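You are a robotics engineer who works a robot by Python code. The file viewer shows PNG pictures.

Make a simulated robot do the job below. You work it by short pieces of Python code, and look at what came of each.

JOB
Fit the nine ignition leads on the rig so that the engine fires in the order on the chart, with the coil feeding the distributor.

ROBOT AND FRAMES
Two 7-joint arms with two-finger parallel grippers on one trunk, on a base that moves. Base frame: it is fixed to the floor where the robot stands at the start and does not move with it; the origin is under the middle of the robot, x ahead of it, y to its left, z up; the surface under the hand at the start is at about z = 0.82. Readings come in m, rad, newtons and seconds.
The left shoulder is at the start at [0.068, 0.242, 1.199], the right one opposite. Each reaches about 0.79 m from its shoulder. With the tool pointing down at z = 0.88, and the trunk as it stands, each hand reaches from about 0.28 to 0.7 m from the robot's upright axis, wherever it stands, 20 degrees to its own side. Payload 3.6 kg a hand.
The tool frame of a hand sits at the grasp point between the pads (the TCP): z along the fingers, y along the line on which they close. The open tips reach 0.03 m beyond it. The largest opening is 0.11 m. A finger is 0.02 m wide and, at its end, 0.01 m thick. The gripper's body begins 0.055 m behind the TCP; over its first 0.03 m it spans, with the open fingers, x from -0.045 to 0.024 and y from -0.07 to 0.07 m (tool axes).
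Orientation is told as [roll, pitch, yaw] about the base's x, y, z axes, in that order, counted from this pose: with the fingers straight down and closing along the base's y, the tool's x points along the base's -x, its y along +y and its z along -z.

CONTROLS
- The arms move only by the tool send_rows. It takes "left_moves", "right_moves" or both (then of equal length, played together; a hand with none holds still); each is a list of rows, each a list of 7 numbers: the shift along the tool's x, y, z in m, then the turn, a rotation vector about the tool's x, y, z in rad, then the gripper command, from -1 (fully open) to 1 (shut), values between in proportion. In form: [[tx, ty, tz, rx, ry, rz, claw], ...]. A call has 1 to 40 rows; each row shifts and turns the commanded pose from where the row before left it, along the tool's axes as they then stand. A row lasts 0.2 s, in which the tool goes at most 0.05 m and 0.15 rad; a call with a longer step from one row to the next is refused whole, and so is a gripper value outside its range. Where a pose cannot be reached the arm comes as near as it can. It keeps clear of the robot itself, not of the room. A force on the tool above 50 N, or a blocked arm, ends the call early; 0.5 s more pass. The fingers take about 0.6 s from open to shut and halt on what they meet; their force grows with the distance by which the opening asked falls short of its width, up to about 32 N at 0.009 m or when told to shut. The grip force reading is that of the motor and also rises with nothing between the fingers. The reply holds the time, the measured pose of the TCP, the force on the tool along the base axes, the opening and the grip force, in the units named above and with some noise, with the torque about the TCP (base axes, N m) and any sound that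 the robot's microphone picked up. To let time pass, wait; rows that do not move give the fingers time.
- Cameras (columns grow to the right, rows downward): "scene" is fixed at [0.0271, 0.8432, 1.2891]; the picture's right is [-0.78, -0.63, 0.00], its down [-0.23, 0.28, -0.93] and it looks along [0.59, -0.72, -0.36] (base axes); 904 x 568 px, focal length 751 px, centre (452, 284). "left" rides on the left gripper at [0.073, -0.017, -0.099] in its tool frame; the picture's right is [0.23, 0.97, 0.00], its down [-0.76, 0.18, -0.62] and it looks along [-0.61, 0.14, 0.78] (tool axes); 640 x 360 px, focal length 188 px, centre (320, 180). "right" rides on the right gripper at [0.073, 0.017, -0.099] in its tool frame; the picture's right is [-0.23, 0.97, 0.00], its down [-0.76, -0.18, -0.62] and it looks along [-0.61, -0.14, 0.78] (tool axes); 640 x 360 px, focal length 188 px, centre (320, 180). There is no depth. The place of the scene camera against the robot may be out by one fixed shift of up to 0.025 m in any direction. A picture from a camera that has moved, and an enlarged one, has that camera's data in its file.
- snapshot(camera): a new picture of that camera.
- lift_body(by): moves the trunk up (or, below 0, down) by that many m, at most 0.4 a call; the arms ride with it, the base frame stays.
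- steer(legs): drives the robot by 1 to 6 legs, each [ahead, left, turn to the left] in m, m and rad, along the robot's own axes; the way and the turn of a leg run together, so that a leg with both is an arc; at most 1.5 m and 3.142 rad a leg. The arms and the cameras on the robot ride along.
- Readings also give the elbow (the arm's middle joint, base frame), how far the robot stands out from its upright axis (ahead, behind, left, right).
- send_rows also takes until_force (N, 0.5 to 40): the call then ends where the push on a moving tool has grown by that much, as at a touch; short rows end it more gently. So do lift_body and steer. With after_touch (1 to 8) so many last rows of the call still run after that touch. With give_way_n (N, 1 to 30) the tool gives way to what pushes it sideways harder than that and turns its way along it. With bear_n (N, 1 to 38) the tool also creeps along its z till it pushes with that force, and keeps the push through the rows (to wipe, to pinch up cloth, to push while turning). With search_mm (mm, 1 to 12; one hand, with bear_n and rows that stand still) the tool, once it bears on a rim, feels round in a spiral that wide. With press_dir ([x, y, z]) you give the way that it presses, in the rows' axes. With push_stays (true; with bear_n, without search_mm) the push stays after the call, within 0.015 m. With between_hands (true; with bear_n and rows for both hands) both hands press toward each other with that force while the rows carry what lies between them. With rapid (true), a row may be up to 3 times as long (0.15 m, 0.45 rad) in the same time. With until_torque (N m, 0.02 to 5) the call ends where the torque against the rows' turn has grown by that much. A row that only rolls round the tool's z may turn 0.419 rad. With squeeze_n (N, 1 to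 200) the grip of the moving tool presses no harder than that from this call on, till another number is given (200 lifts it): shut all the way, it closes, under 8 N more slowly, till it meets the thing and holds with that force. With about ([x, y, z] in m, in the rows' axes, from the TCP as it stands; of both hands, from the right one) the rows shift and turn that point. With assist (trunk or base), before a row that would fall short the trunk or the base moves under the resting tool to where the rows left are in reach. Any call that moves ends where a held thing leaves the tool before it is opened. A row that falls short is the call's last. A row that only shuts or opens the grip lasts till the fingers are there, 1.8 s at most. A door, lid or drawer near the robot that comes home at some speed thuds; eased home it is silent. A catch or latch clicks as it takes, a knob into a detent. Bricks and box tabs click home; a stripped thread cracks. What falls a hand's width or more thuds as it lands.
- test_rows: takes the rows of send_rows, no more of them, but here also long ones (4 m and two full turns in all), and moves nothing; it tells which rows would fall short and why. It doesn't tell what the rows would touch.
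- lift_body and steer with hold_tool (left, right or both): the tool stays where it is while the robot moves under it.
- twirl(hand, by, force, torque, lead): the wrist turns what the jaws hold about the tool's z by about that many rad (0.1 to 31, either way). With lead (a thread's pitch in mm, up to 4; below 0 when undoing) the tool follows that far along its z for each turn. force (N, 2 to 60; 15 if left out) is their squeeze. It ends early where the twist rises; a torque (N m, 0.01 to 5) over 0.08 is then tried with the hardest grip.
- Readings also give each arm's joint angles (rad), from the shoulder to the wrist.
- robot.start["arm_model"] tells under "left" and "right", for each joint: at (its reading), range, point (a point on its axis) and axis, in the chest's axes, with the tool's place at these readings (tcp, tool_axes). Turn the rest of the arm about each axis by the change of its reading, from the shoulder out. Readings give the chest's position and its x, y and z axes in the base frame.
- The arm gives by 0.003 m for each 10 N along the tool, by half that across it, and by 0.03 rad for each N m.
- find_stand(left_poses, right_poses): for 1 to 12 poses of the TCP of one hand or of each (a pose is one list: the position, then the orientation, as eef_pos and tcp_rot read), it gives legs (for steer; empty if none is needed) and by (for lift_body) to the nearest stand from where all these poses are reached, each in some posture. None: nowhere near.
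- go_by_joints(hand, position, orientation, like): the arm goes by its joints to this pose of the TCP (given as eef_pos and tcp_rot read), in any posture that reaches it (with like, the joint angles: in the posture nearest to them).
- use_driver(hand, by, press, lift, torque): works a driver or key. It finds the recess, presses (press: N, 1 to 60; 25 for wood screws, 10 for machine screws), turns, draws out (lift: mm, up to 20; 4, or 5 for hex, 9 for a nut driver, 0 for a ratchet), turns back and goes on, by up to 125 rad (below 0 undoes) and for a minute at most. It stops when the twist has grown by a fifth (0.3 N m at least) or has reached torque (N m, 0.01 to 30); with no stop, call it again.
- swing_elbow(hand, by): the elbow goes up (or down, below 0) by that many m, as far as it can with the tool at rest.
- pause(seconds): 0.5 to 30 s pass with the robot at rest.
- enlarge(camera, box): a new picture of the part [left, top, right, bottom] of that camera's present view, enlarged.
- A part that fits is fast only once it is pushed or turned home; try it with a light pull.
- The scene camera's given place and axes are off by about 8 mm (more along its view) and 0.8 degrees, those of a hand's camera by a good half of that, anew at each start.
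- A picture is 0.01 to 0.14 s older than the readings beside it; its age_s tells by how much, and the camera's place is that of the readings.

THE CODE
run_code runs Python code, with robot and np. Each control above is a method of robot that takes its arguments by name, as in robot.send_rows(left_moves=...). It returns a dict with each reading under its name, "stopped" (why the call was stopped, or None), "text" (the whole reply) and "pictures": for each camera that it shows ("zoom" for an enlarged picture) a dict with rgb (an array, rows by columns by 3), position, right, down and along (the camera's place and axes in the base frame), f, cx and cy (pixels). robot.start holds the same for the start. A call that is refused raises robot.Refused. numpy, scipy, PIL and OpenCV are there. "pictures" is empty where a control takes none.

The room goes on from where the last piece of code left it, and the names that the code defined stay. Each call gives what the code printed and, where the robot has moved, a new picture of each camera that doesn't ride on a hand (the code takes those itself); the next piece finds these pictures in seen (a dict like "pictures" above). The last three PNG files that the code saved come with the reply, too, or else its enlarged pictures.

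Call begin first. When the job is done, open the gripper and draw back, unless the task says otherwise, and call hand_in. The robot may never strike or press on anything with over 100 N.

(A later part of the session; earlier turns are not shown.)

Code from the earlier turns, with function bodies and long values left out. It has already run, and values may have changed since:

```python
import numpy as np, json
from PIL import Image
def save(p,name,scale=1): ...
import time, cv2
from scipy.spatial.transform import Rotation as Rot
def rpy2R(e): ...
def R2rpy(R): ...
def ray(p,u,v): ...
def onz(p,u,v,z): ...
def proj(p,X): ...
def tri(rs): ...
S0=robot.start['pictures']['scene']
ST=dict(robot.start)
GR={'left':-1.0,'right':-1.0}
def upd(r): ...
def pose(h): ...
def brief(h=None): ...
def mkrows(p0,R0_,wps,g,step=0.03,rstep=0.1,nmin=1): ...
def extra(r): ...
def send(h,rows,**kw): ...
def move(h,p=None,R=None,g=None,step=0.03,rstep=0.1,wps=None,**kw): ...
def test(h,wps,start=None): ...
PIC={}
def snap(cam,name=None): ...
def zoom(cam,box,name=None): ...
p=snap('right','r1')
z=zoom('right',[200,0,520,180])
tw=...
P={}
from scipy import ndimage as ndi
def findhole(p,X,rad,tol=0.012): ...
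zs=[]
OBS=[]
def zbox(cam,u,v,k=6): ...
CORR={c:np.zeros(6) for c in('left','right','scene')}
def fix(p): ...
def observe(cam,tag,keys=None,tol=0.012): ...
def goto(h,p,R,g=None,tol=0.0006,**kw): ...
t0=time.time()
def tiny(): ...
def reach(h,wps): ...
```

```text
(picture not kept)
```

```python
def extra(r):
    skip=('time_s','left_','right_','trunk travel','robot x','stands out','chest ','left joints allow','right joints allow')
    for l in r['text'].split('\n'):
        if l.strip() and not l.startswith(skip): print('  >>',l)
for i,wp in enumerate([([0.50,0.12,1.09],[0,0.0,-2.2]),([0.56,0.04,1.06],[0,0.0,-0.2])]):
    w=(np.array(wp[0]),rpy2R(wp[1]))
    if reach('right',[w]):
        for j in range(3):
            move('right',*w); brief('right')
        observe('right','r%d'%(i+7))
move('right',[0.40,-0.3,1.15],rpy2R([0,0,0]))
for i,wp in enumerate([([0.50,0.12,1.15],[0,0,0]),([0.47,0.10,1.08],[0,-0.5,0.0]),([0.56,0.1,1.07],[0,0.1,0.7]),([0.55,0.17,1.08],[0,0.1,1.5]),([0.55,0.02,1.08],[0,0,-0.8]),([0.40,0.15,1.08],[0,0,0])]):
    w=(np.array(wp[0]),rpy2R(wp[1]))
    if reach('left',[w]):
        move('left',*w); brief('left'); observe('left','l%d'%(i+2))
tiny()
```

```text
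right t 25.1 p [0.5017 0.1193 1.0907] rpy [-0.002 -0.007 -2.198] F [0.1, -0.4, 0.3] w 0.1099 gf 0.0 q [1.843, -0.281, -1.44, 0.857, -2.278, 2.149, -0.539] stop None
right t 25.5 p [0.4985 0.1203 1.0906] rpy [-0.001  0.001 -2.205] F [0.3, 0.0, 1.1] w 0.1099 gf 0.0 q [1.836, -0.269, -1.433, 0.892, -2.283, 2.142, -0.504] stop None
right t 26.3 p [0.5012 0.1197 1.0902] rpy [ 0.     0.002 -2.196] F [-0.1, -0.2, -0.6] w 0.1099 gf 0.0 q [1.838, -0.272, -1.436, 0.876, -2.279, 2.14, -0.524] stop None
r7 t1 t5 t8 t6 t3 t7! t2 tc coil! w5 w6 w7! w8 w2! w1!
right t 30.9 p [0.5582 0.0405 1.0593] rpy [-0.001  0.001 -0.2  ] F [-0.5, -0.2, 0.3] w 0.1099 gf 0.1 q [1.871, -0.094, -1.653, 0.895, -2.019, 1.948, -2.59] stop None
right t 31.5 p [0.5607 0.0416 1.0609] rpy [-0.001  0.001 -0.201] F [-0.8, -0.3, 0.1] w 0.1099 gf 0.1 q [1.873, -0.101, -1.655, 0.878, -2.018, 1.95, -2.601] stop None
right t 32.1 p [0.5593 0.0403 1.0599] rpy [ 0.001  0.001 -0.201] F [-0.3, 0.0, 0.8] w 0.1099 gf 0.1 q [1.869, -0.093, -1.655, 0.892, -2.019, 1.944, -2.592] stop None
r8 t1 t5 t4! t8! t6 t3 t7 t2 tc w6 w7 w8 w3 w4
left t 37.8 p [0.4973 0.1218 1.1495] rpy [-0.001 -0.004  0.003] F [-0.1, 0.2, 0.2] w 0.1102 gf 0.1 q [2.138, 0.478, -1.716, 1.564, 2.606, -1.995, 1.73] stop None
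l2 t1 t5 t4 t8 t6 t3 t7 t2 tc coil w6 w7 w8! w2 w3 w4 w1
left t 39.4 p [0.4719 0.0985 1.079 ] rpy [ 0.    -0.499 -0.009] F [-0.5, -0.7, 0.1] w 0.1102 gf 0.1 q [2.046, 0.56, -1.738, 2.119, 1.836, -1.71, 2.103] stop None
l3 t1 t5 t4! t8 t6! t3 t7 t2 tc w7 w8 w2 w3 w4
left t 42.0 p [0.5597 0.0981 1.0704] rpy [-0.002  0.104  0.701] F [0.5, 0.1, 0.8] w 0.1102 gf 0.0 q [1.963, 0.318, -1.794, 1.213, 2.534, -1.845, 2.142] stop None
l4 t1 t5 t4 t8 t6 t3 t7 t2 tc coil! w8! w2 w3 w4 w1!
left t 44.0 p [0.5509 0.1699 1.0801] rpy [0.002 0.1   1.503] F [-0.3, 0.4, -0.4] w 0.1102 gf 0.0 q [2.114, 0.531, -1.972, 1.433, 2.513, -1.648, 2.794] stop None
l5 t1 t5 t4 t2! coil! w2 w3 w4! w1!
left t 49.2 p [0.5505 0.0204 1.0791] rpy [ 0.     0.004 -0.797] F [0.0, 0.0, 0.1] w 0.1102 gf 0.0 q [1.817, 0.126, -1.494, 1.157, 2.351, -2.1, 0.958] stop None
l6 t1 t5 t4 t8 t6 t3 t7 t2 tc w5! w6 w7 w8 w4
left t 51.3 p [0.3969 0.1505 1.0796] rpy [-0.007 -0.008 -0.002] F [0.4, -0.5, 0.5] w 0.1102 gf 0.1 q [2.063, 0.724, -1.719, 2.114, 2.41, -1.82, 1.934] stop None
l7 t1 t3 t7 t2 coil w5 w6 w7! w8! w2 w3! w1
at 51 s; pictures: scene, z.png
```

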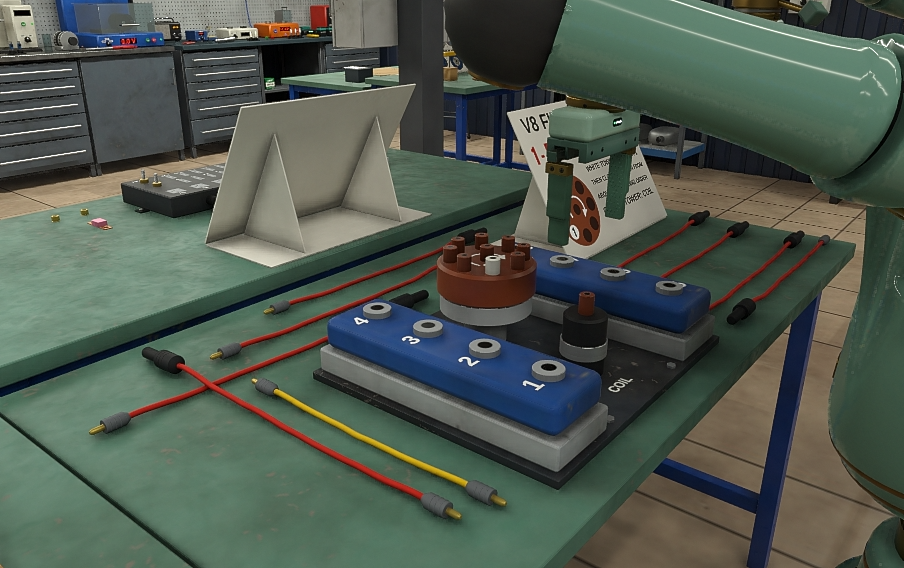

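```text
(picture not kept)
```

```python
from scipy.optimize import least_squares
keys=list(P.keys()); cams=['left','right','scene']
def BA(OBS,verbose=True):
    tags=sorted(set(o['tag'] for o in OBS))
    def unpack(x):
        C={c:x[6*i:6*i+6] for i,c in enumerate(cams)}
        X={k:x[18+3*i:21+3*i] for i,k in enumerate(keys)}
        return C,X
    def res(x,prior=True):
        C,X=unpack(x); out=[]
        RC={c:Rot.from_rotvec(C[c][3:]).as_matrix() for c in cams}
        for o in OBS:
            c=C[o['cam']]; pos=o['pos']+o['Rc']@c[:3]; Rn=o['Rc']@RC[o['cam']]
            d=Rn.T@(X[o['k']]-pos)
            out+=list((d[:2]/d[2]-o['n'])*d[2]*1000/np.sqrt(1+0.5*o['n']@o['n']))
        if prior:
            for c in cams: out+=list(C[c][:3]/(0.02 if c=='scene' else 0.005)*0.3)+list(C[c][3:]/0.012*0.3)
        return np.array(out)
    x0=np.r_[np.concatenate([CORR[c] for c in cams]),np.concatenate([P[k] for k in keys])]
    s=least_squares(res,x0,loss='soft_l1',f_scale=0.4,x_scale=0.001)
    C,X=unpack(s.x); rr=res(s.x,False).reshape(-1,2)
    if verbose:
        for t in tags:
            m=np.array([o['tag']==t for o in OBS]); print(t,m.sum(),'mean',rr[m].mean(0),'rms',np.sqrt((rr[m]**2).mean()).round(2),'max',np.abs(rr[m]).max().round(2))
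        for c in cams: print(c,C[c])
        for k in keys: print(k,X[k])
    return C,X
C,X=BA(OBS)
r=upd(robot.pause(seconds=0.5)); brief('left')
tiny()
```

```text
l1 2 mean [0.7237 1.4952] rms 1.19 max 1.7
l2 16 mean [-0.9507 -0.4593] rms 0.83 max 1.69
l3 12 mean [0.6628 0.3685] rms 0.61 max 1.15
l4 12 mean [0.1277 1.1909] rms 0.95 max 2.27
l5 5 mean [0.7587 0.2543] rms 0.63 max 1.05
l6 13 mean [-0.2864 -0.4763] rms 0.45 max 0.85
l7 9 mean [ 0.1575 -0.3171] rms 0.48 max 1.22
r1 16 mean [-0.0124  0.0224] rms 0.21 max 0.61
r3 9 mean [0.0838 0.0126] rms 0.24 max 0.57
r4 12 mean [-0.0573  0.4172] rms 0.35 max 0.76
r5 6 mean [-0.4183 -0.2594] rms 0.46 max 0.86
r6 7 mean [0.1553 1.0225] rms 0.8 max 1.45
r7 10 mean [ 1.1627 -0.6664] rms 1.0 max 2.03
r8 12 mean [-0.3949 -0.2015] rms 0.37 max 0.74
s 13 mean [ 0.4904 -0.7988] rms 2.51 max 10.87
left [-0.0009 -0.0029  0.0141  0.0039 -0.0146  0.0009]
right [ 0.0001 -0.0049 -0.0043 -0.0087 -0.0167  0.0014]
scene [-0.0013  0.001  -0.0051 -0.0004  0.0055 -0.0019]
t1 [0.5536 0.1055 0.9692]
t5 [0.5891 0.1203 0.9691]
t4 [0.6254 0.1061 0.9678]
t8 [0.6383 0.0704 0.9696]
t6 [0.6244 0.035  0.9696]
t3 [0.5891 0.0202 0.9692]
t7 [0.5545 0.0348 0.968 ]
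t2 [0.5389 0.0703 0.9695]
tc [0.5887 0.0703 0.9696]
coil [0.4341 0.0701 0.9392]
w5 [ 0.3912 -0.0852  0.9143]
w6 [ 0.4766 -0.0855  0.914 ]
w7 [ 0.5622 -0.0858  0.9136]
w8 [ 0.6465 -0.0851  0.9148]
w2 [0.4769 0.2242 0.9138]
w3 [0.5613 0.2243 0.9143]
w4 [0.646  0.2244 0.9146]
w1 [0.392  0.2244 0.9141]
left t 51.8 p [0.3972 0.1503 1.0797] rpy [-0.004 -0.004 -0.002] F [-0.7, 0.0, -0.1] w 0.1102 gf 0.0 q [2.065, 0.721, -1.719, 2.11, 2.414, -1.824, 1.932] stop None
at 52 s; pictures: scene, z.png
```

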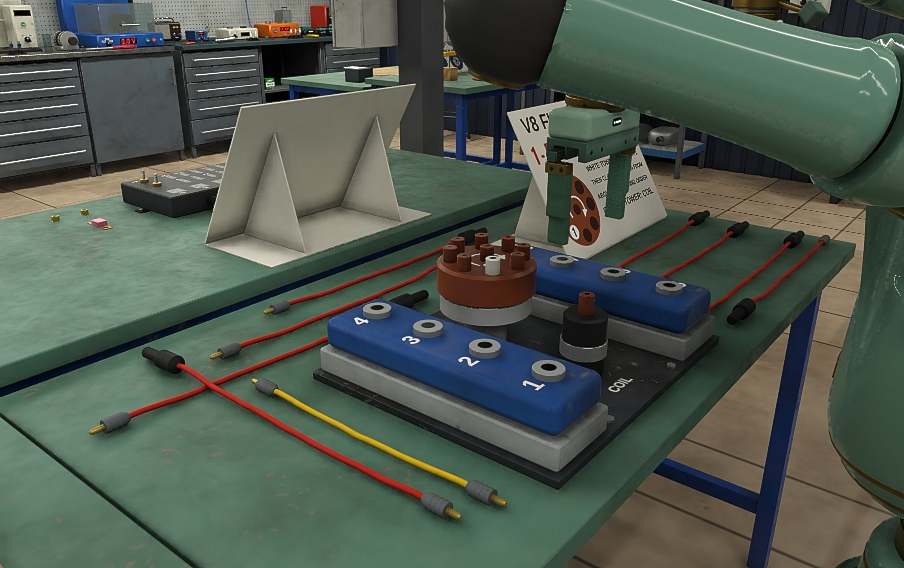

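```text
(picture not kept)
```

```python
def BA2(OBS,perview=None,intr=True,verbose=True):
    tags=sorted(set(o['tag'] for o in OBS))
    ci=np.array([cams.index(o['cam']) for o in OBS]); ki=np.array([keys.index(o['k']) for o in OBS]); ti=np.array([tags.index(o['tag']) for o in OBS])
    pos0=np.array([o['pos'] for o in OBS]); Rc=np.array([o['Rc'] for o in OBS]); n=np.array([o['n'] for o in OBS])
    nk=len(keys)
    def res(x,prior=True):
        C=x[:30].reshape(3,10); X=x[30:30+3*nk].reshape(-1,3); V=x[30+3*nk:].reshape(-1,6)
        c=C[ci]; v=V[ti]
        pos=pos0+np.einsum('nij,nj->ni',Rc,c[:,:3]+v[:,:3]); Rn=Rc@Rot.from_rotvec(c[:,3:6]+v[:,3:]).as_matrix()
        d=np.einsum('nji,nj->ni',Rn,X[ki]-pos); m=d[:,:2]/d[:,2:]
        r2=(m**2).sum(1,keepdims=True)
        m=m*(1+c[:,6:7]+c[:,7:8]*r2)+c[:,8:10]
        out=((m-n)*d[:,2:]*1000/np.sqrt(1+0.5*r2)).ravel()
        if prior:
            s=np.tile([0.005]*3+[0.012]*3+([0.02,0.02,1e-6,1e-6] if intr else [1e-6]*4),(3,1)); s[2,:3]=0.02
            out=np.r_[out,(C/s*0.15).ravel(),(V/(np.array(perview) if perview else 1e-6)*0.15).ravel()]
        return out
    x0=np.r_[np.zeros(30),np.concatenate([P[k] for k in keys]),np.zeros(6*len(tags))]
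    s=least_squares(res,x0,x_scale=0.001); s=least_squares(res,s.x,loss='soft_l1',f_scale=0.5,x_scale=0.001)
    x=s.x; C=x[:30].reshape(3,10); X=x[30:30+3*nk].reshape(-1,3); V=x[30+3*nk:].reshape(-1,6); rr=res(x,False).reshape(-1,2)
    if verbose:
        for j,t in enumerate(tags):
            m=ti==j; print(t,m.sum(),'mean',rr[m].mean(0).round(2),'rms',np.sqrt((rr[m]**2).mean()).round(2),'max',np.abs(rr[m]).max().round(2),(V[j]*1000).round(1) if perview else '')
        print(C)
    return C,X,rr
rr=BA2(OBS,verbose=False)[2]
bad=[i for i in range(len(OBS)) if np.abs(rr[i]).max()>3]; print([(OBS[i]['tag'],OBS[i]['k']) for i in bad])
OBS=[o for i,o in enumerate(OBS) if i not in bad]
C,X,rr=BA2(OBS)
C,X,rr=BA2(OBS,perview=[0.001]*3+[0.003]*3)
for k,x in zip(keys,X): print(k,x)
tiny()
```

```text
[('s', 't7')]
l1 2 mean [0.7  1.35] rms 1.08 max 1.52 
l2 16 mean [-0.97 -0.41] rms 0.87 max 1.99 
l3 12 mean [0.63 0.4 ] rms 0.62 max 1.29 
l4 12 mean [0.09 1.17] rms 0.93 max 2.1 
l5 5 mean [0.74 0.25] rms 0.65 max 1.2 
l6 13 mean [-0.27 -0.5 ] rms 0.47 max 1.01 
l7 9 mean [ 0.09 -0.42] rms 0.52 max 1.62 
r1 16 mean [-0.09  0.02] rms 0.24 max 0.61 
r3 9 mean [0.15 0.02] rms 0.24 max 0.6 
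r4 12 mean [-0.08  0.39] rms 0.35 max 0.7 
r5 6 mean [-0.46 -0.18] rms 0.46 max 0.84 
r6 7 mean [0.18 0.91] rms 0.7 max 1.19 
r7 10 mean [ 1.   -0.61] rms 0.89 max 1.99 
r8 12 mean [-0.3 -0.3] rms 0.37 max 0.82 
s 12 mean [0. 0.] rms 0.17 max 0.37 
[[-0.001  -0.0034  0.0165  0.0026 -0.0138  0.0003 -0.0103 -0.0002  0.      0.    ]
 [-0.0003 -0.0046 -0.0048 -0.0076 -0.015   0.0012 -0.0001  0.0042 -0.      0.    ]
 [ 0.0024  0.004   0.0106  0.0026  0.0018 -0.0003 -0.0131 -0.066   0.      0.    ]]
l1 2 mean [0. 0.] rms 0.01 max 0.02 [ 0.2  0.2  0.1 -0.8  0.7 -0.3]
l2 16 mean [-0. -0.] rms 0.05 max 0.22 [-2.3 -0.9  0.7  1.3  1.6 -0.5]
l3 12 mean [-0.  0.] rms 0.01 max 0.03 [ 0.2  0.2  0.2 -0.3  0.8 -0.5]
l4 12 mean [0. 0.] rms 0.01 max 0.03 [ 0.4  0.9 -0.5 -1.8 -1.1 -0.4]
l5 5 mean [0. 0.] rms 0.04 max 0.06 [ 0.7  0.6 -0.  -0.4 -0.7  3.3]
l6 13 mean [-0. -0.] rms 0.01 max 0.03 [-0.1 -0.7  1.3  1.1 -0.9  0.2]
l7 9 mean [ 0. -0.] rms 0.02 max 0.05 [ 0.5 -0.6 -1.4  0.9 -0.8 -1.6]
r1 16 mean [-0.  0.] rms 0.01 max 0.03 [-0.5  0.1 -0.2 -1.2  0.4 -0.3]
r3 9 mean [0. 0.] rms 0.02 max 0.04 [ 0.6  0.5  0.1  0.6 -1.4 -0.6]
r4 12 mean [ 0. -0.] rms 0.01 max 0.02 [ 0.   0.1  0.  -0.8 -0.   0.3]
r5 6 mean [-0. -0.] rms 0.03 max 0.06 [-0.4 -0.6  0.3  1.3 -0.4  0.4]
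r6 7 mean [0. 0.] rms 0.02 max 0.04 [ 0.2  0.8  0.  -1.8 -0.9  0.3]
r7 10 mean [ 0. -0.] rms 0.01 max 0.04 [ 0.4 -0.8 -0.5  0.9  1.5  0.4]
r8 12 mean [-0. -0.] rms 0.01 max 0.02 [-0.3 -0.3  0.1  0.8  0.1 -0.6]
s 12 mean [ 0. -0.] rms 0.02 max 0.04 [ 0.   0.  -0.  -0.   0.  -0.2]
[[-0.0025 -0.0032  0.0118 -0.0016 -0.0063  0.0022  0.001   0.0009 -0.      0.    ]
 [-0.0007 -0.0032 -0.0042 -0.0043 -0.0115 -0.0002  0.0005  0.0003  0.     -0.    ]
 [ 0.0028  0.0011 -0.0061 -0.0001  0.0006 -0.0035 -0.002  -0.0039  0.      0.    ]]
t1 [0.5537 0.1057 0.9698]
t5 [0.5891 0.1206 0.9698]
t4 [0.6245 0.1061 0.9698]
t8 [0.6394 0.0707 0.9699]
t6 [0.6249 0.0352 0.9699]
t3 [0.5896 0.0204 0.9698]
t7 [0.5541 0.0349 0.9698]
t2 [0.5392 0.0702 0.9698]
tc [0.5893 0.0705 0.9699]
coil [0.4341 0.0698 0.9398]
w5 [ 0.3923 -0.0857  0.9146]
w6 [ 0.4774 -0.0853  0.9147]
w7 [ 0.5626 -0.0849  0.9148]
w8 [ 0.6476 -0.0845  0.9149]
w2 [0.476  0.2251 0.9147]
w3 [0.5611 0.2255 0.9148]
w4 [0.6461 0.2259 0.9148]
w1 [0.3909 0.2247 0.9147]
at 52 s; pictures: z.png
```

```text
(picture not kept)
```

```python
for i,c in enumerate(cams): CORR[c]=C[i,:6].copy()
yaw=0.0047; Rz=Rot.from_euler('z',yaw).as_matrix()
rel={'tc':(0,0,0.97),'coil':(-0.155,0,0.94)}
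for i,k in enumerate(['t1','t5','t4','t8','t6','t3','t7','t2']):
    a=np.radians(135-45*i); rel[k]=(0.05*np.cos(a),0.05*np.sin(a),0.97)
for i in range(4):
    rel['w%d'%(i+1)]=(-0.1975+0.085*i,0.155,0.915); rel['w%d'%(i+5)]=(-0.1975+0.085*i,-0.155,0.915)
for j,k in enumerate(keys):
    P[k]=np.array([0.5893,0.0703,-0.0002])+Rz@np.array(rel[k]); 
print(np.abs(np.array([P[k]-X[j] for j,k in enumerate(keys)])).max(0))
def pnp(obs,c0=np.zeros(6),w=None):
    def res(c):
        out=[]
        for o in obs:
            pos=o['pos']+o['Rc']@c[:3]; Rn=o['Rc']@Rot.from_rotvec(c[3:6]).as_matrix()
            d=Rn.T@(P[o['k']]-pos); out+=list((d[:2]/d[2]-o['n'])*d[2]*1000)
        return np.r_[out,((c-c0)/np.array([.002]*3+[.004]*3)*0.05 if w is None else (c-c0)*w)]
    s=least_squares(res,c0,x_scale=0.001,loss='soft_l1',f_scale=0.2); return s.x,s.fun[:-6].reshape(-1,2)
c,rr=pnp([o for o in OBS if o['cam']=='scene'],CORR['scene'],w=0.5); print(c,np.abs(rr).max()); CORR['scene']=c
goto('left',np.array([0.42,0.37,0.98]),rpy2R([0,0,0]),step=0.03) if False else None
move('left',wps=[([0.42,0.37,1.08],rpy2R([0,0,0])),([0.42,0.37,0.93],rpy2R([0,0,0]))])
move('right',wps=[([0.39,-0.25,1.08],rpy2R([0,0,0])),([0.39,-0.27,0.95],rpy2R([0,0,0]))])
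upd(robot.pause(seconds=0.5)); brief()
pl=fix(snap('left')); pr=fix(snap('right'))
zl=fix(zoom('left',zbox('left',*proj(pl,[0.40,0.37,0.83]),4))); zr=fix(zoom('right',zbox('right',*proj(pr,[0.37,-0.24,0.83]),3)))
save(zl,'a.png',2); save(zr,'b.png',2)
zs=fix(zoom('scene',zbox('scene',462,498))); save(zs,'c.png')
```

```text
[0.0002 0.0004 0.0002]
[ 0.0027  0.0005 -0.007  -0.0006  0.0009 -0.0041] 0.06434471554792347
left t 57.5 p [0.4221 0.3692 0.9327] rpy [ 0.005 -0.004 -0.007] F [0.4, -0.2, -0.1] w 0.1102 gf 0.0 q [1.616, 1.265, -1.723, 1.962, 1.936, -1.628, 1.196] stop None
right t 57.5 p [ 0.3927 -0.2672  0.9496] rpy [-0.001 -0.001  0.001] F [-0.3, -0.1, -0.4] w 0.1099 gf 0.0 q [1.78, 1.086, -1.874, 2.175, -2.162, 1.621, -2.529] stop None
at 58 s; pictures: scene, a.png, b.png, c.png
```

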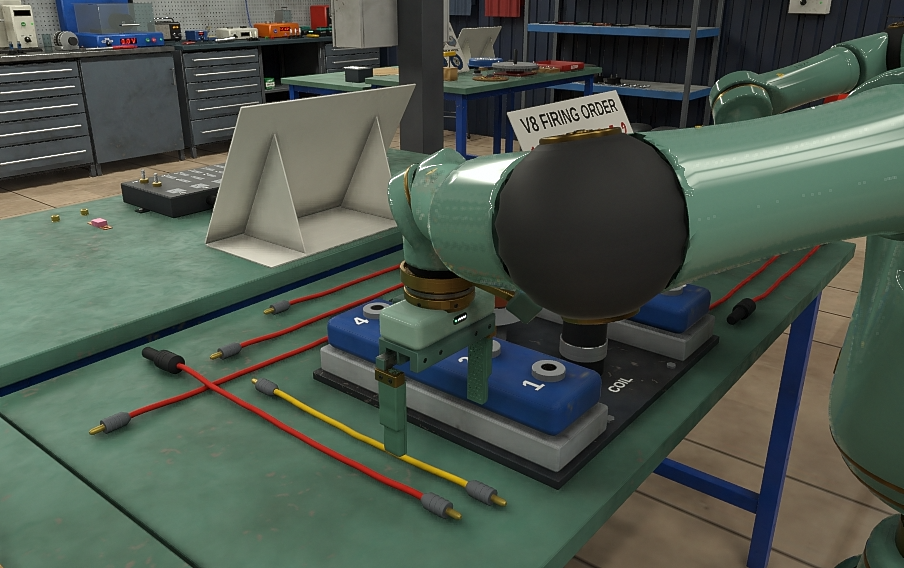

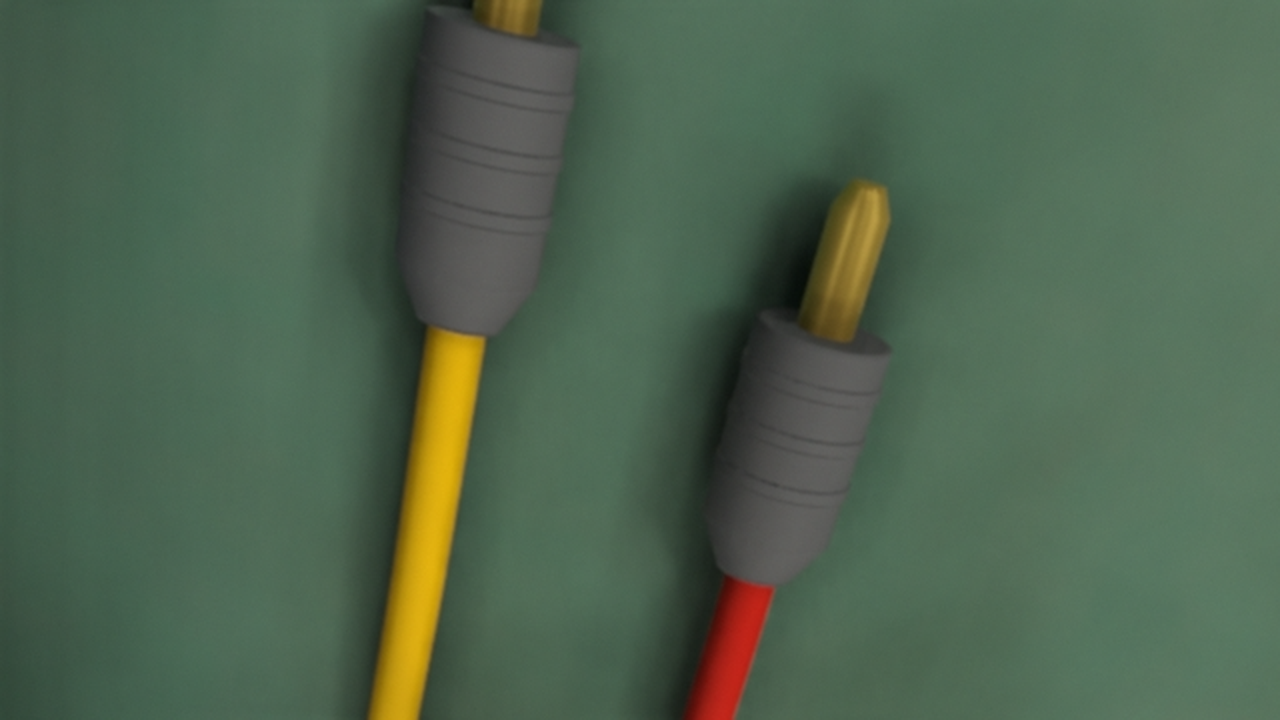

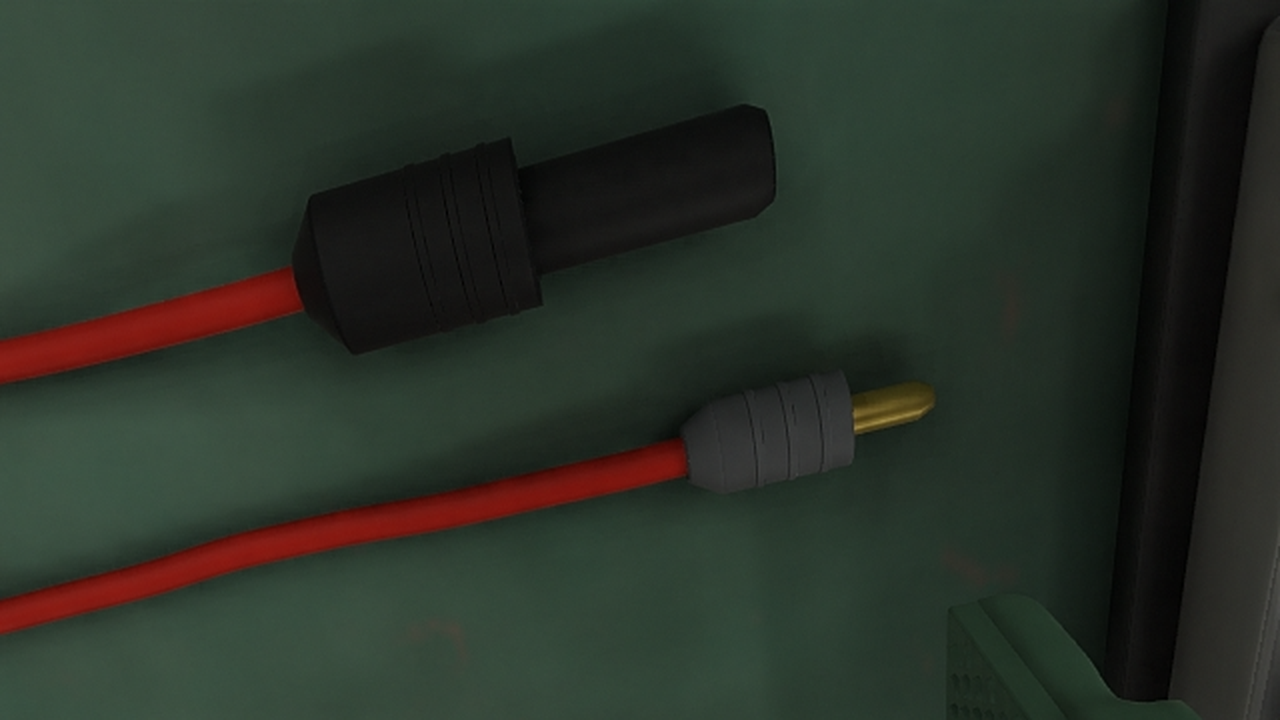

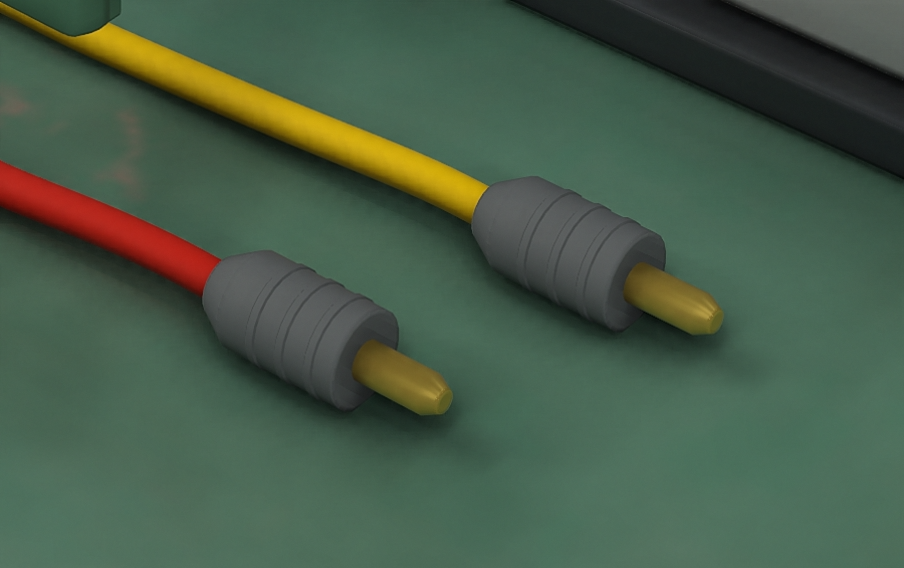

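```python
for nm,(a,b) in dict(tip=((868,184),(442,401)),front=((826,331),(366,356)),back=((750,576),(215,281)),yfront=((503,27),(638,282)),yback=((456,326),(484,205))).items():
    print(nm,*tri([ray(zl,a[0]/2,a[1]/2),ray(zs,*b)]))
def dist(p,a,b,z,s=2): return np.linalg.norm(onz(p,a[0]/s,a[1]/s,z)-onz(p,b[0]/s,b[1]/s,z))
print('term dia',dist(zl,(761,313),(891,350),0.828),'pin',dist(zl,(812,270),(874,285),0.828),'cable',dist(zl,(425,360),(481,365),0.826))
for uv in [(765,160),(525,221),(335,274),(298,290)]: print(onz(zr,uv[0]/2,uv[1]/2,0.833))
print('boot dia',dist(zr,(511,138),(543,304),0.833),'stem',dist(zr,(650,132),(672,240),0.833))
for uv in [(932,397),(850,414),(722,443),(688,457)]: print(onz(zr,uv[0]/2,uv[1]/2,0.828))
def toolR(az,tilt):
    """tool z points horizontally toward azimuth az, tilted from straight down by tilt; camera (+x) on the upper/forward side"""
    z=np.array([np.cos(az)*np.sin(tilt),np.sin(az)*np.sin(tilt),-np.cos(tilt)])
    x=np.array([np.cos(az)*np.cos(tilt),np.sin(az)*np.cos(tilt),np.sin(tilt)])
    return np.c_[x,np.cross(z,x),z]
for h,p_,az in [('left',(0.91,0.17,0.845),np.pi/2),('right',(0.905,-0.28,0.845),-np.pi/2),('left',(0.88,0.39,0.845),0),('left',(0.79,0.5,0.845),np.pi/2),('right',(0.78,0.04,0.845),-np.pi/2),('right',(0.5,-0.66,0.845),-np.pi/2),('left',(0.42,0.39,0.845),np.pi)]:
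    r=robot.find_stand(**{h+'_poses':[list(p_)+list(R2rpy(toolR(az,np.pi/4)))]}); print(h,p_,r['text'])
tiny()
```

```text
tip [0.3777 0.391  0.8275] [0.0007, 0.0007]
front [0.3933 0.3911 0.8283] [0.0006, 0.0006]
back [0.4247 0.3912 0.8273] [0.0008, 0.0008]
yfront [0.3718 0.3479 0.8277] [0.0003, 0.0003]
yback [0.4026 0.3482 0.8282] [0.0009, 0.0009]
term dia 0.01641008107700807 pin 0.007568746338267968 cable 0.0068091795190729195
[ 0.3448 -0.2158  0.833 ]
[ 0.3441 -0.2554  0.833 ]
[ 0.3441 -0.2887  0.833 ]
[ 0.345  -0.2957  0.833 ]
boot dia 0.024578051664872962 stem 0.01580875029804564
[ 0.3898 -0.1883  0.828 ]
[ 0.3894 -0.2032  0.828 ]
[ 0.3891 -0.2271  0.828 ]
[ 0.3902 -0.2337  0.828 ]
left (0.91, 0.17, 0.845) legs: [[0.15, 0.0, 0.0], [0.0, 0.0, -1.047]]
by: 0.0
right (0.905, -0.28, 0.845) legs: [[0.15, -0.075, 0.0], [0.0, 0.0, 1.047]]
by: 0.0
left (0.88, 0.39, 0.845) legs: [[0.15, 0.15, 0.0], [0.0, 0.0, -0.524]]
by: 0.0
left (0.79, 0.5, 0.845) legs: [[0.15, 0.15, 0.0], [0.0, 0.0, -1.047]]
by: 0.0
right (0.78, 0.04, 0.845) legs: [[0.075, 0.075, 0.0], [0.0, 0.0, 1.047]]
by: -0.1
right (0.5, -0.66, 0.845) legs: []
by: -0.2
left (0.42, 0.39, 0.845) legs: []
by: -0.2
at 58 s; pictures: scene, z.png
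```

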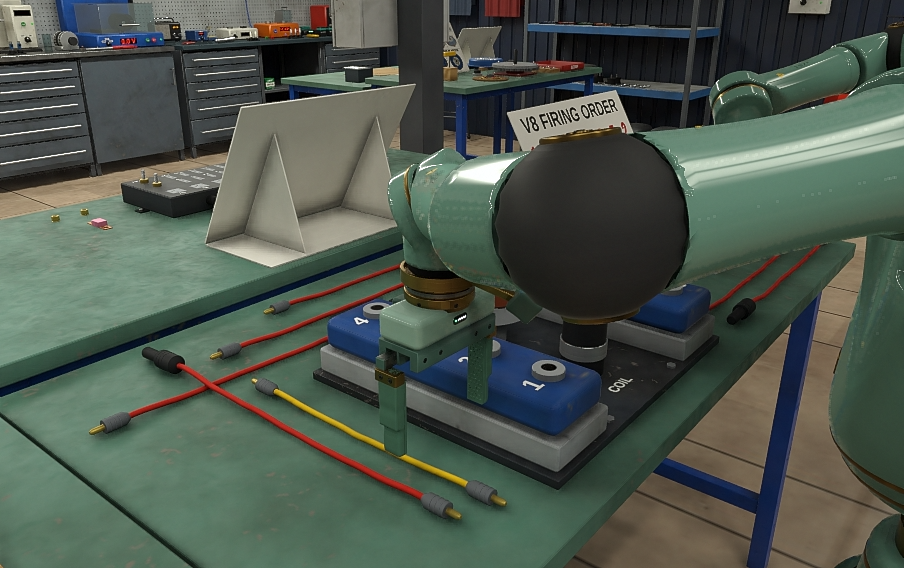

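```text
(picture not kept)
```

```python
move('left',[0.42,0.40,1.2],rpy2R([0,0,0]))
move('right',[0.39,-0.30,1.1],rpy2R([0,0,0]))
w=([0.30,-0.55,1.05],rpy2R([0,0,-np.pi+1.0+0.0]))
wps=[([0.33,-0.5,1.1],rpy2R([0,0,-1.5])),([0.28,-0.52,1.08],toolR(np.radians(-50),0.0))]
print(R2rpy(wps[1][1]))
if reach('right',wps): move('right',wps=wps)
brief()
p=fix(snap('right')); save(p,'a.png',2)
S=fix(S0)
for uv in [(854,243),(700,391),(556,545),(700,212),(0,397),(500,213),(170,548)]: print(uv,onz(S,*uv,0.82))
```

```text
[0.     0.     2.2689]
left t 70.8 p [0.4219 0.4028 1.2006] rpy [-0.004  0.001  0.005] F [0.2, 0.2, 0.5] w 0.1102 gf 0.1 q [2.395, 1.197, -1.847, 1.737, 2.822, -2.436, 1.499] stop None
right t 70.8 p [ 0.2824 -0.5208  1.0799] rpy [0.009 0.001 2.27 ] F [-0.1, -0.2, 0.5] w 0.1099 gf 0.0 q [2.037, 1.864, -1.611, 2.066, -2.429, 2.389, 0.18] stop None
Traceback (most recent call last):
  File "code14", line 10, in <module>
    S=fix(S0)
  File "code7", line 12, in fix
    c=CORR[p['cam']]; Rc=np.array([p['right'],p['down'],p['along']],float).T
           ~^^^^^^^
KeyError: 'cam'
at 71 s; pictures: scene, a.png
```

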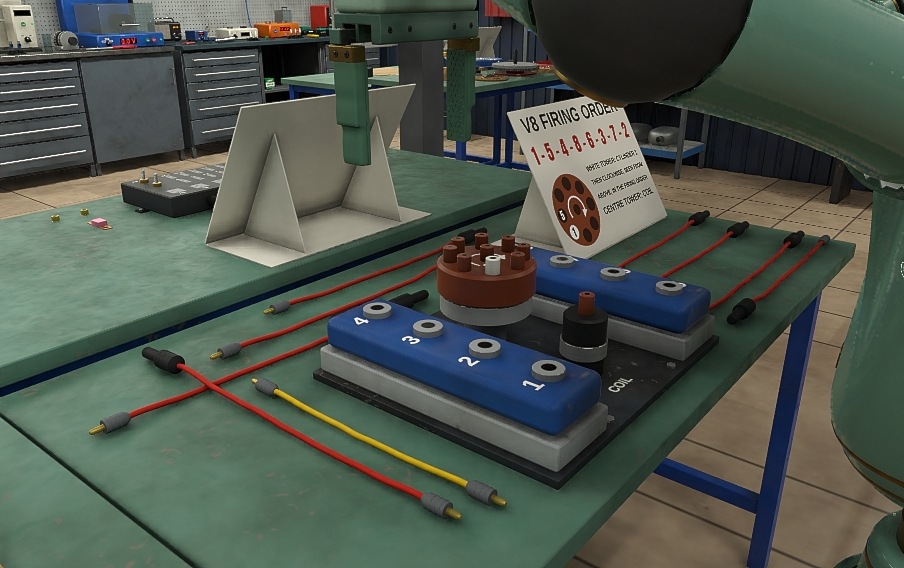

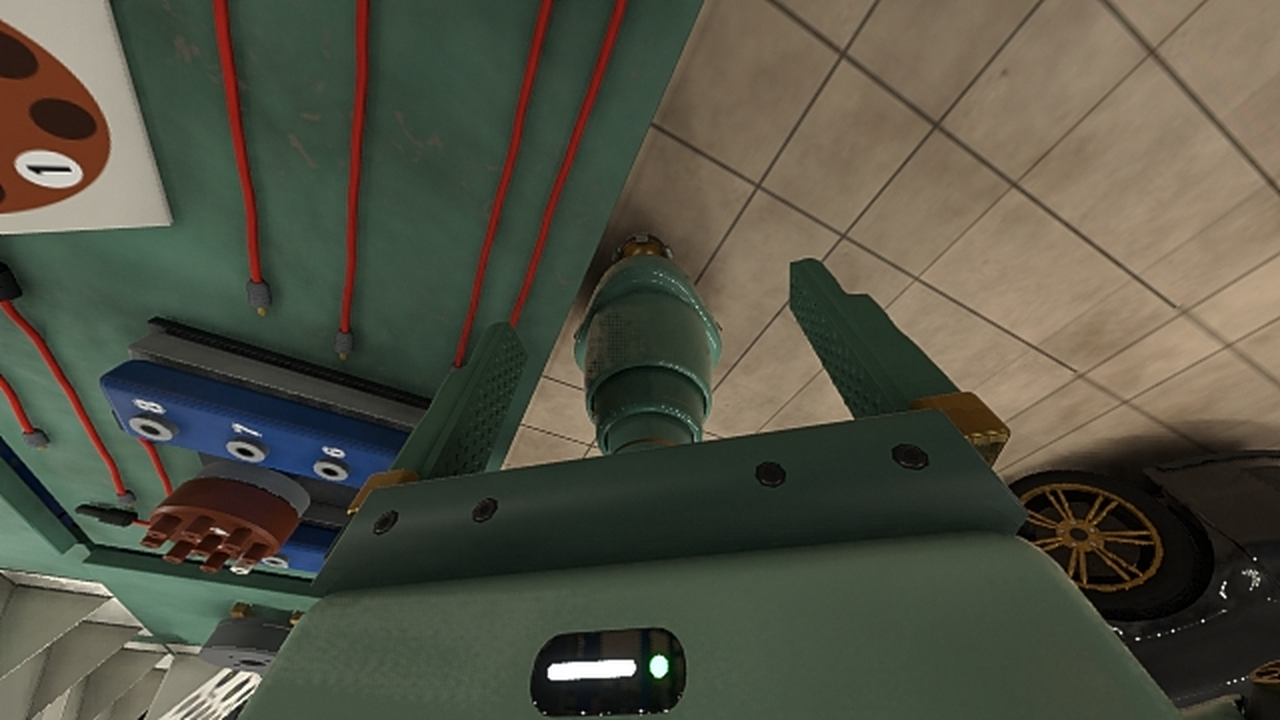

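```python
S0['cam']='scene'; S=fix(S0)
for uv in [(854,243),(700,391),(556,545),(700,212),(0,397),(500,213),(170,548)]: print('table',uv,onz(S,*uv,0.82))
def ony(p,u,v,y):
    o,d=ray(p,u,v); return o+d*(y-o[1])/d[1]
for uv in [(873,190),(864,260),(848,340),(832,400),(833,440),(855,475),(893,510),(866,545),(838,566)]: print('torso',uv,ony(S,*uv,0.0))
# chart
R1=fix(PIC['r1'])
for nm,a,b in [('bl',(581,261),(461,335)),('br',(667,216),(228,385)),('tr',(616,91),(161,601))]:
    print(nm,*tri([ray(S,*a),ray(R1,b[0]/2,b[1]/2)]))
print('back',onz(S,513,235,0.82), onz(R1,520/2,422/2,0.82))
print('tl',ony(S,507,112,-0.25))
for uv in [(313,378),(558,490),(719,342)]: print('rig base',onz(S,*uv,0.82))
for uv in [(205,245),(272,267),(431,213)]: print('other chart',onz(S,*uv,0.82))
print(ony(S,328,322,0.265),ony(S,556,415,0.265))
tiny()
```

```text
table (854, 243) [ 0.2978 -0.7774  0.82  ]
table (700, 391) [0.3023 0.0007 0.82  ]
table (556, 545) [0.2929 0.3585 0.82  ]
table (700, 212) [ 0.6251 -0.7974  0.82  ]
table (0, 397) [0.9651 0.5672 0.82  ]
table (500, 213) [ 0.9708 -0.4971  0.82  ]
table (170, 548) [0.5607 0.5836 0.82  ]
torso (873, 190) [0.1581 0.     1.1035]
torso (864, 260) [0.1527 0.     1.0295]
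torso (848, 340) [0.1514 0.     0.9374]
torso (832, 400) [0.1543 0.     0.8615]
torso (833, 440) [ 0.1446 -0.      0.8128]
torso (855, 475) [0.1152 0.     0.7784]
torso (893, 510) [0.0714 0.     0.7517]
torso (866, 545) [0.088  0.     0.6941]
torso (838, 566) [ 0.1104 -0.      0.6506]
bl [ 0.642  -0.2731  0.8433] [0.0073, 0.0073]
br [ 0.6617 -0.7013  0.8253] [0.0007, 0.0007]
tr [ 0.8112 -0.7005  1.0836] [0.0001, 0.0001]
back [ 0.8545 -0.3811  0.82  ] [ 0.8531 -0.2847  0.82  ]
tl [ 0.7873 -0.25    1.0915]
rig base [0.7047 0.2889 0.82  ]
rig base [0.3343 0.288  0.82  ]
rig base [ 0.3368 -0.1545  0.82  ]
other chart [1.2838 0.0618 0.82  ]
other chart [1.0817 0.0573 0.82  ]
other chart [ 1.0905 -0.3968  0.82  ]
[0.6962 0.265  0.8939] [0.3553 0.265  0.8886]
at 71 s; pictures: z.png
```

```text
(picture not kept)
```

```python
move('right',wps=[([0.33,-0.5,1.1],rpy2R([0,0,1.0])),([0.38,-0.42,1.15],rpy2R([0,0,0.0]))])
move('left',[0.42,0.42,1.15],rpy2R([0,0,0]))
CH=[]
def rec(): 
    CH.append((ST['trunk travel left (down, up)'],ST['chest position'],ST['chest axes'][0])); print(CH[-1],ST['stands out'],ST['stopped'])
rec()
for by in [-0.08,-0.08,-0.08]:
    r=upd(robot.lift_body(by=by,hold_tool='both')); extra(r); rec(); brief()
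    if r['stopped']: break
save(snap('scene'),'a.png')
```

```text
([-0.315, 0.448], [0.0489, 0.0008, 1.2024], [0.991, 0.0, -0.1338]) [0.474, 0.277, 0.599, 0.609] None
  >> left hand out of reach, approached as far as the arm can: row 1
([-0.252, 0.511], [0.0711, 0.0002, 1.1391], [0.9811, 0.0, -0.1934]) [0.474, 0.277, 0.596, 0.606] None
left t 78.9 p [0.4218 0.4179 1.1466] rpy [-0.002  0.004 -0.003] F [0.3, -0.8, 0.1] w 0.1102 gf 0.1 q [2.817, 1.208, -2.21, 1.761, 2.868, -2.381, 1.391] stop None
right t 78.9 p [ 0.3799 -0.4198  1.1527] rpy [-0.001 -0.003  0.   ] F [0.6, -0.6, 0.5] w 0.1099 gf 0.1 q [2.505, 1.365, -1.714, 1.897, -2.522, 2.871, 2.447] stop None
  >> left hand out of reach, approached as far as the arm can: row 1
([-0.247, 0.516], [0.0726, -0.0005, 1.1325], [0.9797, 0.0, -0.2004]) [0.476, 0.277, 0.593, 0.606] None
left t 79.7 p [0.4219 0.4179 1.1465] rpy [-0.004  0.002 -0.003] F [-0.7, -0.2, 0.4] w 0.1102 gf 0.1 q [2.95, 1.168, -2.36, 1.754, 2.868, -2.313, 1.318] stop None
right t 79.7 p [ 0.38   -0.4198  1.1527] rpy [-0.001 -0.003  0.   ] F [0.0, 0.8, -0.8] w 0.1099 gf 0.0 q [2.613, 1.356, -1.806, 1.888, -2.496, 2.864, 2.449] stop None
  >> left hand out of reach, approached as far as the arm can: row 1
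([-0.245, 0.518], [0.0722, -0.0005, 1.1327], [0.9798, 0.0, -0.2]) [0.476, 0.277, 0.593, 0.606] None
left t 80.2 p [0.4224 0.4181 1.1453] rpy [-0.002  0.004 -0.003] F [-0.5, -0.4, 0.5] w 0.1102 gf 0.0 q [2.944, 1.169, -2.358, 1.756, 2.862, -2.307, 1.316] stop None
right t 80.2 p [ 0.3797 -0.4198  1.1525] rpy [-0.001 -0.003  0.   ] F [-0.4, -0.2, 0.2] w 0.1099 gf 0.0 q [2.609, 1.356, -1.805, 1.89, -2.496, 2.864, 2.45] stop None
at 80 s; pictures: scene, a.png
```

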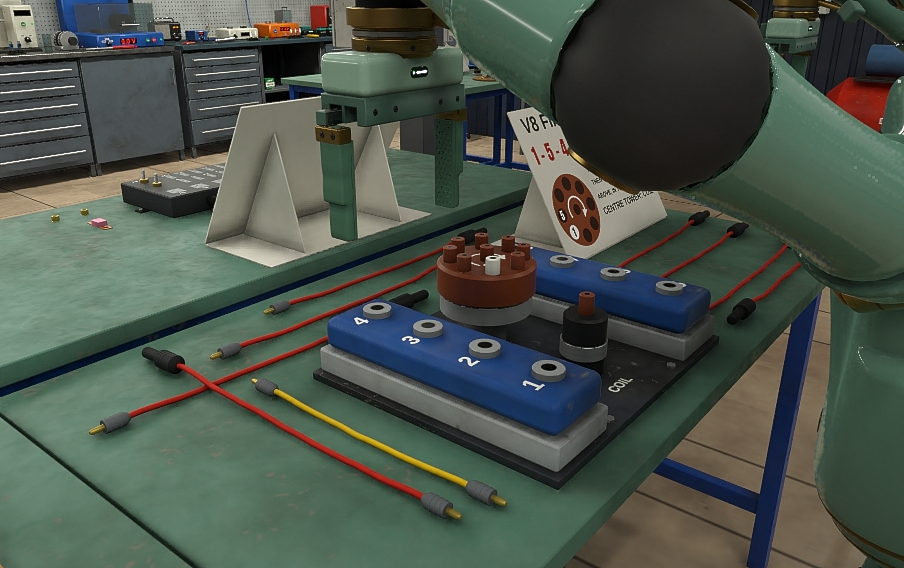

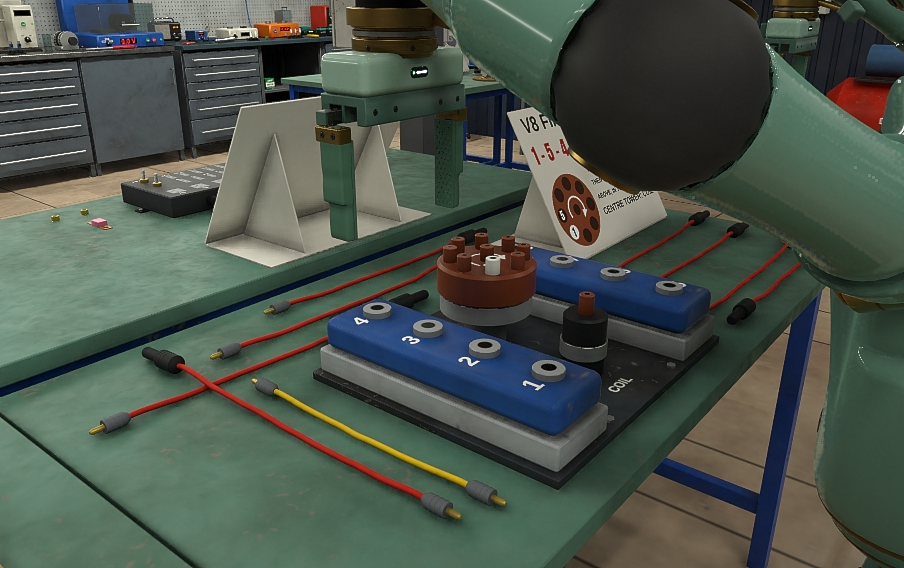

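```python
r=upd(robot.lift_body(by=0.07,hold_tool='both')); extra(r); rec()
r=upd(robot.lift_body(by=0.08)); extra(r); rec()
r=upd(robot.lift_body(by=0.08)); extra(r); rec(); brief()
AM=robot.start['arm_model']
def rotm(a,t):
    K=np.array([[0,-a[2],a[1]],[a[2],0,-a[0]],[-a[1],a[0],0]]); return np.eye(3)+np.sin(t)*K+(1-np.cos(t))*K@K
MD={}
for h in AM:
    m=AM[h]; ax=np.array(m['axis']); ax/=np.linalg.norm(ax,axis=1,keepdims=True)
    T=np.array(m['tool_axes']).T; U,_,Vt=np.linalg.svd(T)
    MD[h]=dict(at=np.array(m['at']),lim=np.array(m['range']),pt=np.array(m['point']),ax=ax,tcp=np.array(m['tcp']),T=U@Vt)
def chest_now(): return np.array(ST['chest position']),np.array(ST['chest axes']).T
def fk(h,q,ch):
    m=MD[h]; R=ch[1].copy(); t=ch[0].copy(); pts=[];axs=[]
    for i in range(7):
        pts.append(R@m['pt'][i]+t); axs.append(R@m['ax'][i])
        Ri=rotm(m['ax'][i],q[i]-m['at'][i]); t=t+R@(m['pt'][i]-Ri@m['pt'][i]); R=R@Ri
    return R@m['tcp']+t,R@m['T'],np.array(pts),np.array(axs)
for h in MD:
    p_,R_,pts,_=fk(h,ST[h+'_joint angles'],chest_now()); print(h,p_-pose(h)[0],Rot.from_matrix(R_.T@pose(h)[1]).magnitude(),pts[3],ST[h+'_elbow'])
tiny()
```

```text
([-0.315, 0.448], [0.0495, 0.0008, 1.2007], [0.9908, 0.0, -0.1355]) [0.48, 0.277, 0.598, 0.609] None
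([-0.395, 0.368], [0.0289, 0.0006, 1.2802], [0.997, 0.0, -0.0776]) [0.476, 0.277, 0.593, 0.606] None
([-0.475, 0.288], [0.014, 0.0013, 1.3627], [0.9993, 0.0, -0.0367]) [0.476, 0.277, 0.587, 0.603] None
left t 85.1 p [0.4218 0.418  1.3051] rpy [ 0.002 -0.003 -0.003] F [-0.7, -0.1, 0.6] w 0.1102 gf 0.0 q [2.063, 1.196, -1.733, 1.667, 2.59, -2.285, 1.309] stop None
right t 85.1 p [ 0.3806 -0.4204  1.3094] rpy [-0.001 -0.01   0.001] F [0.6, 0.9, 0.8] w 0.1099 gf 0.2 q [1.581, 1.292, -1.086, 1.833, -2.592, 2.684, 2.569] stop None
left [0.0005 0.002  0.0003] 0.0011241689599564347 [0.1619 0.5228 1.4201] [0.1609, 0.521, 1.416]
right [-0.0007  0.0014  0.0006] 0.0010143075291699944 [ 0.1443 -0.5332  1.3729] [0.1419, -0.5328, 1.3713]
at 85 s; pictures: scene, z.png
```

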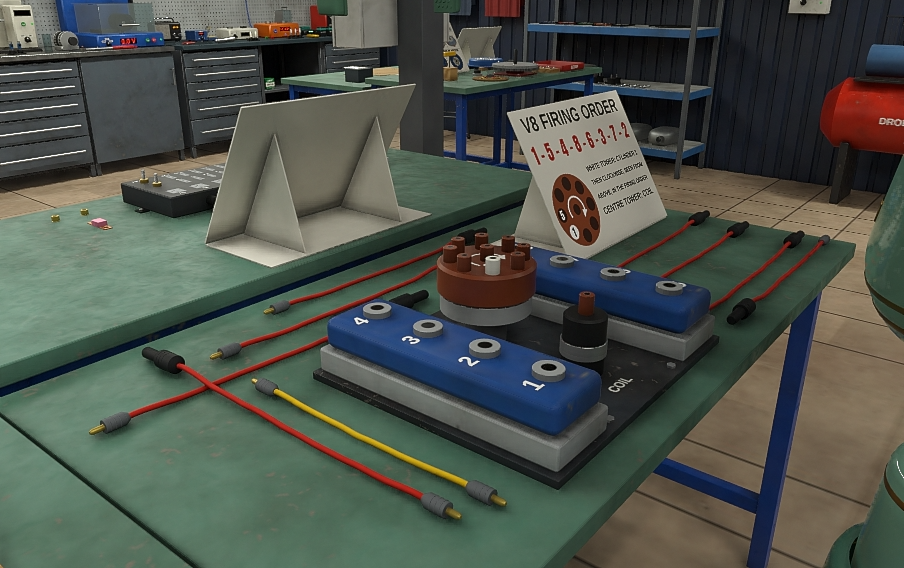

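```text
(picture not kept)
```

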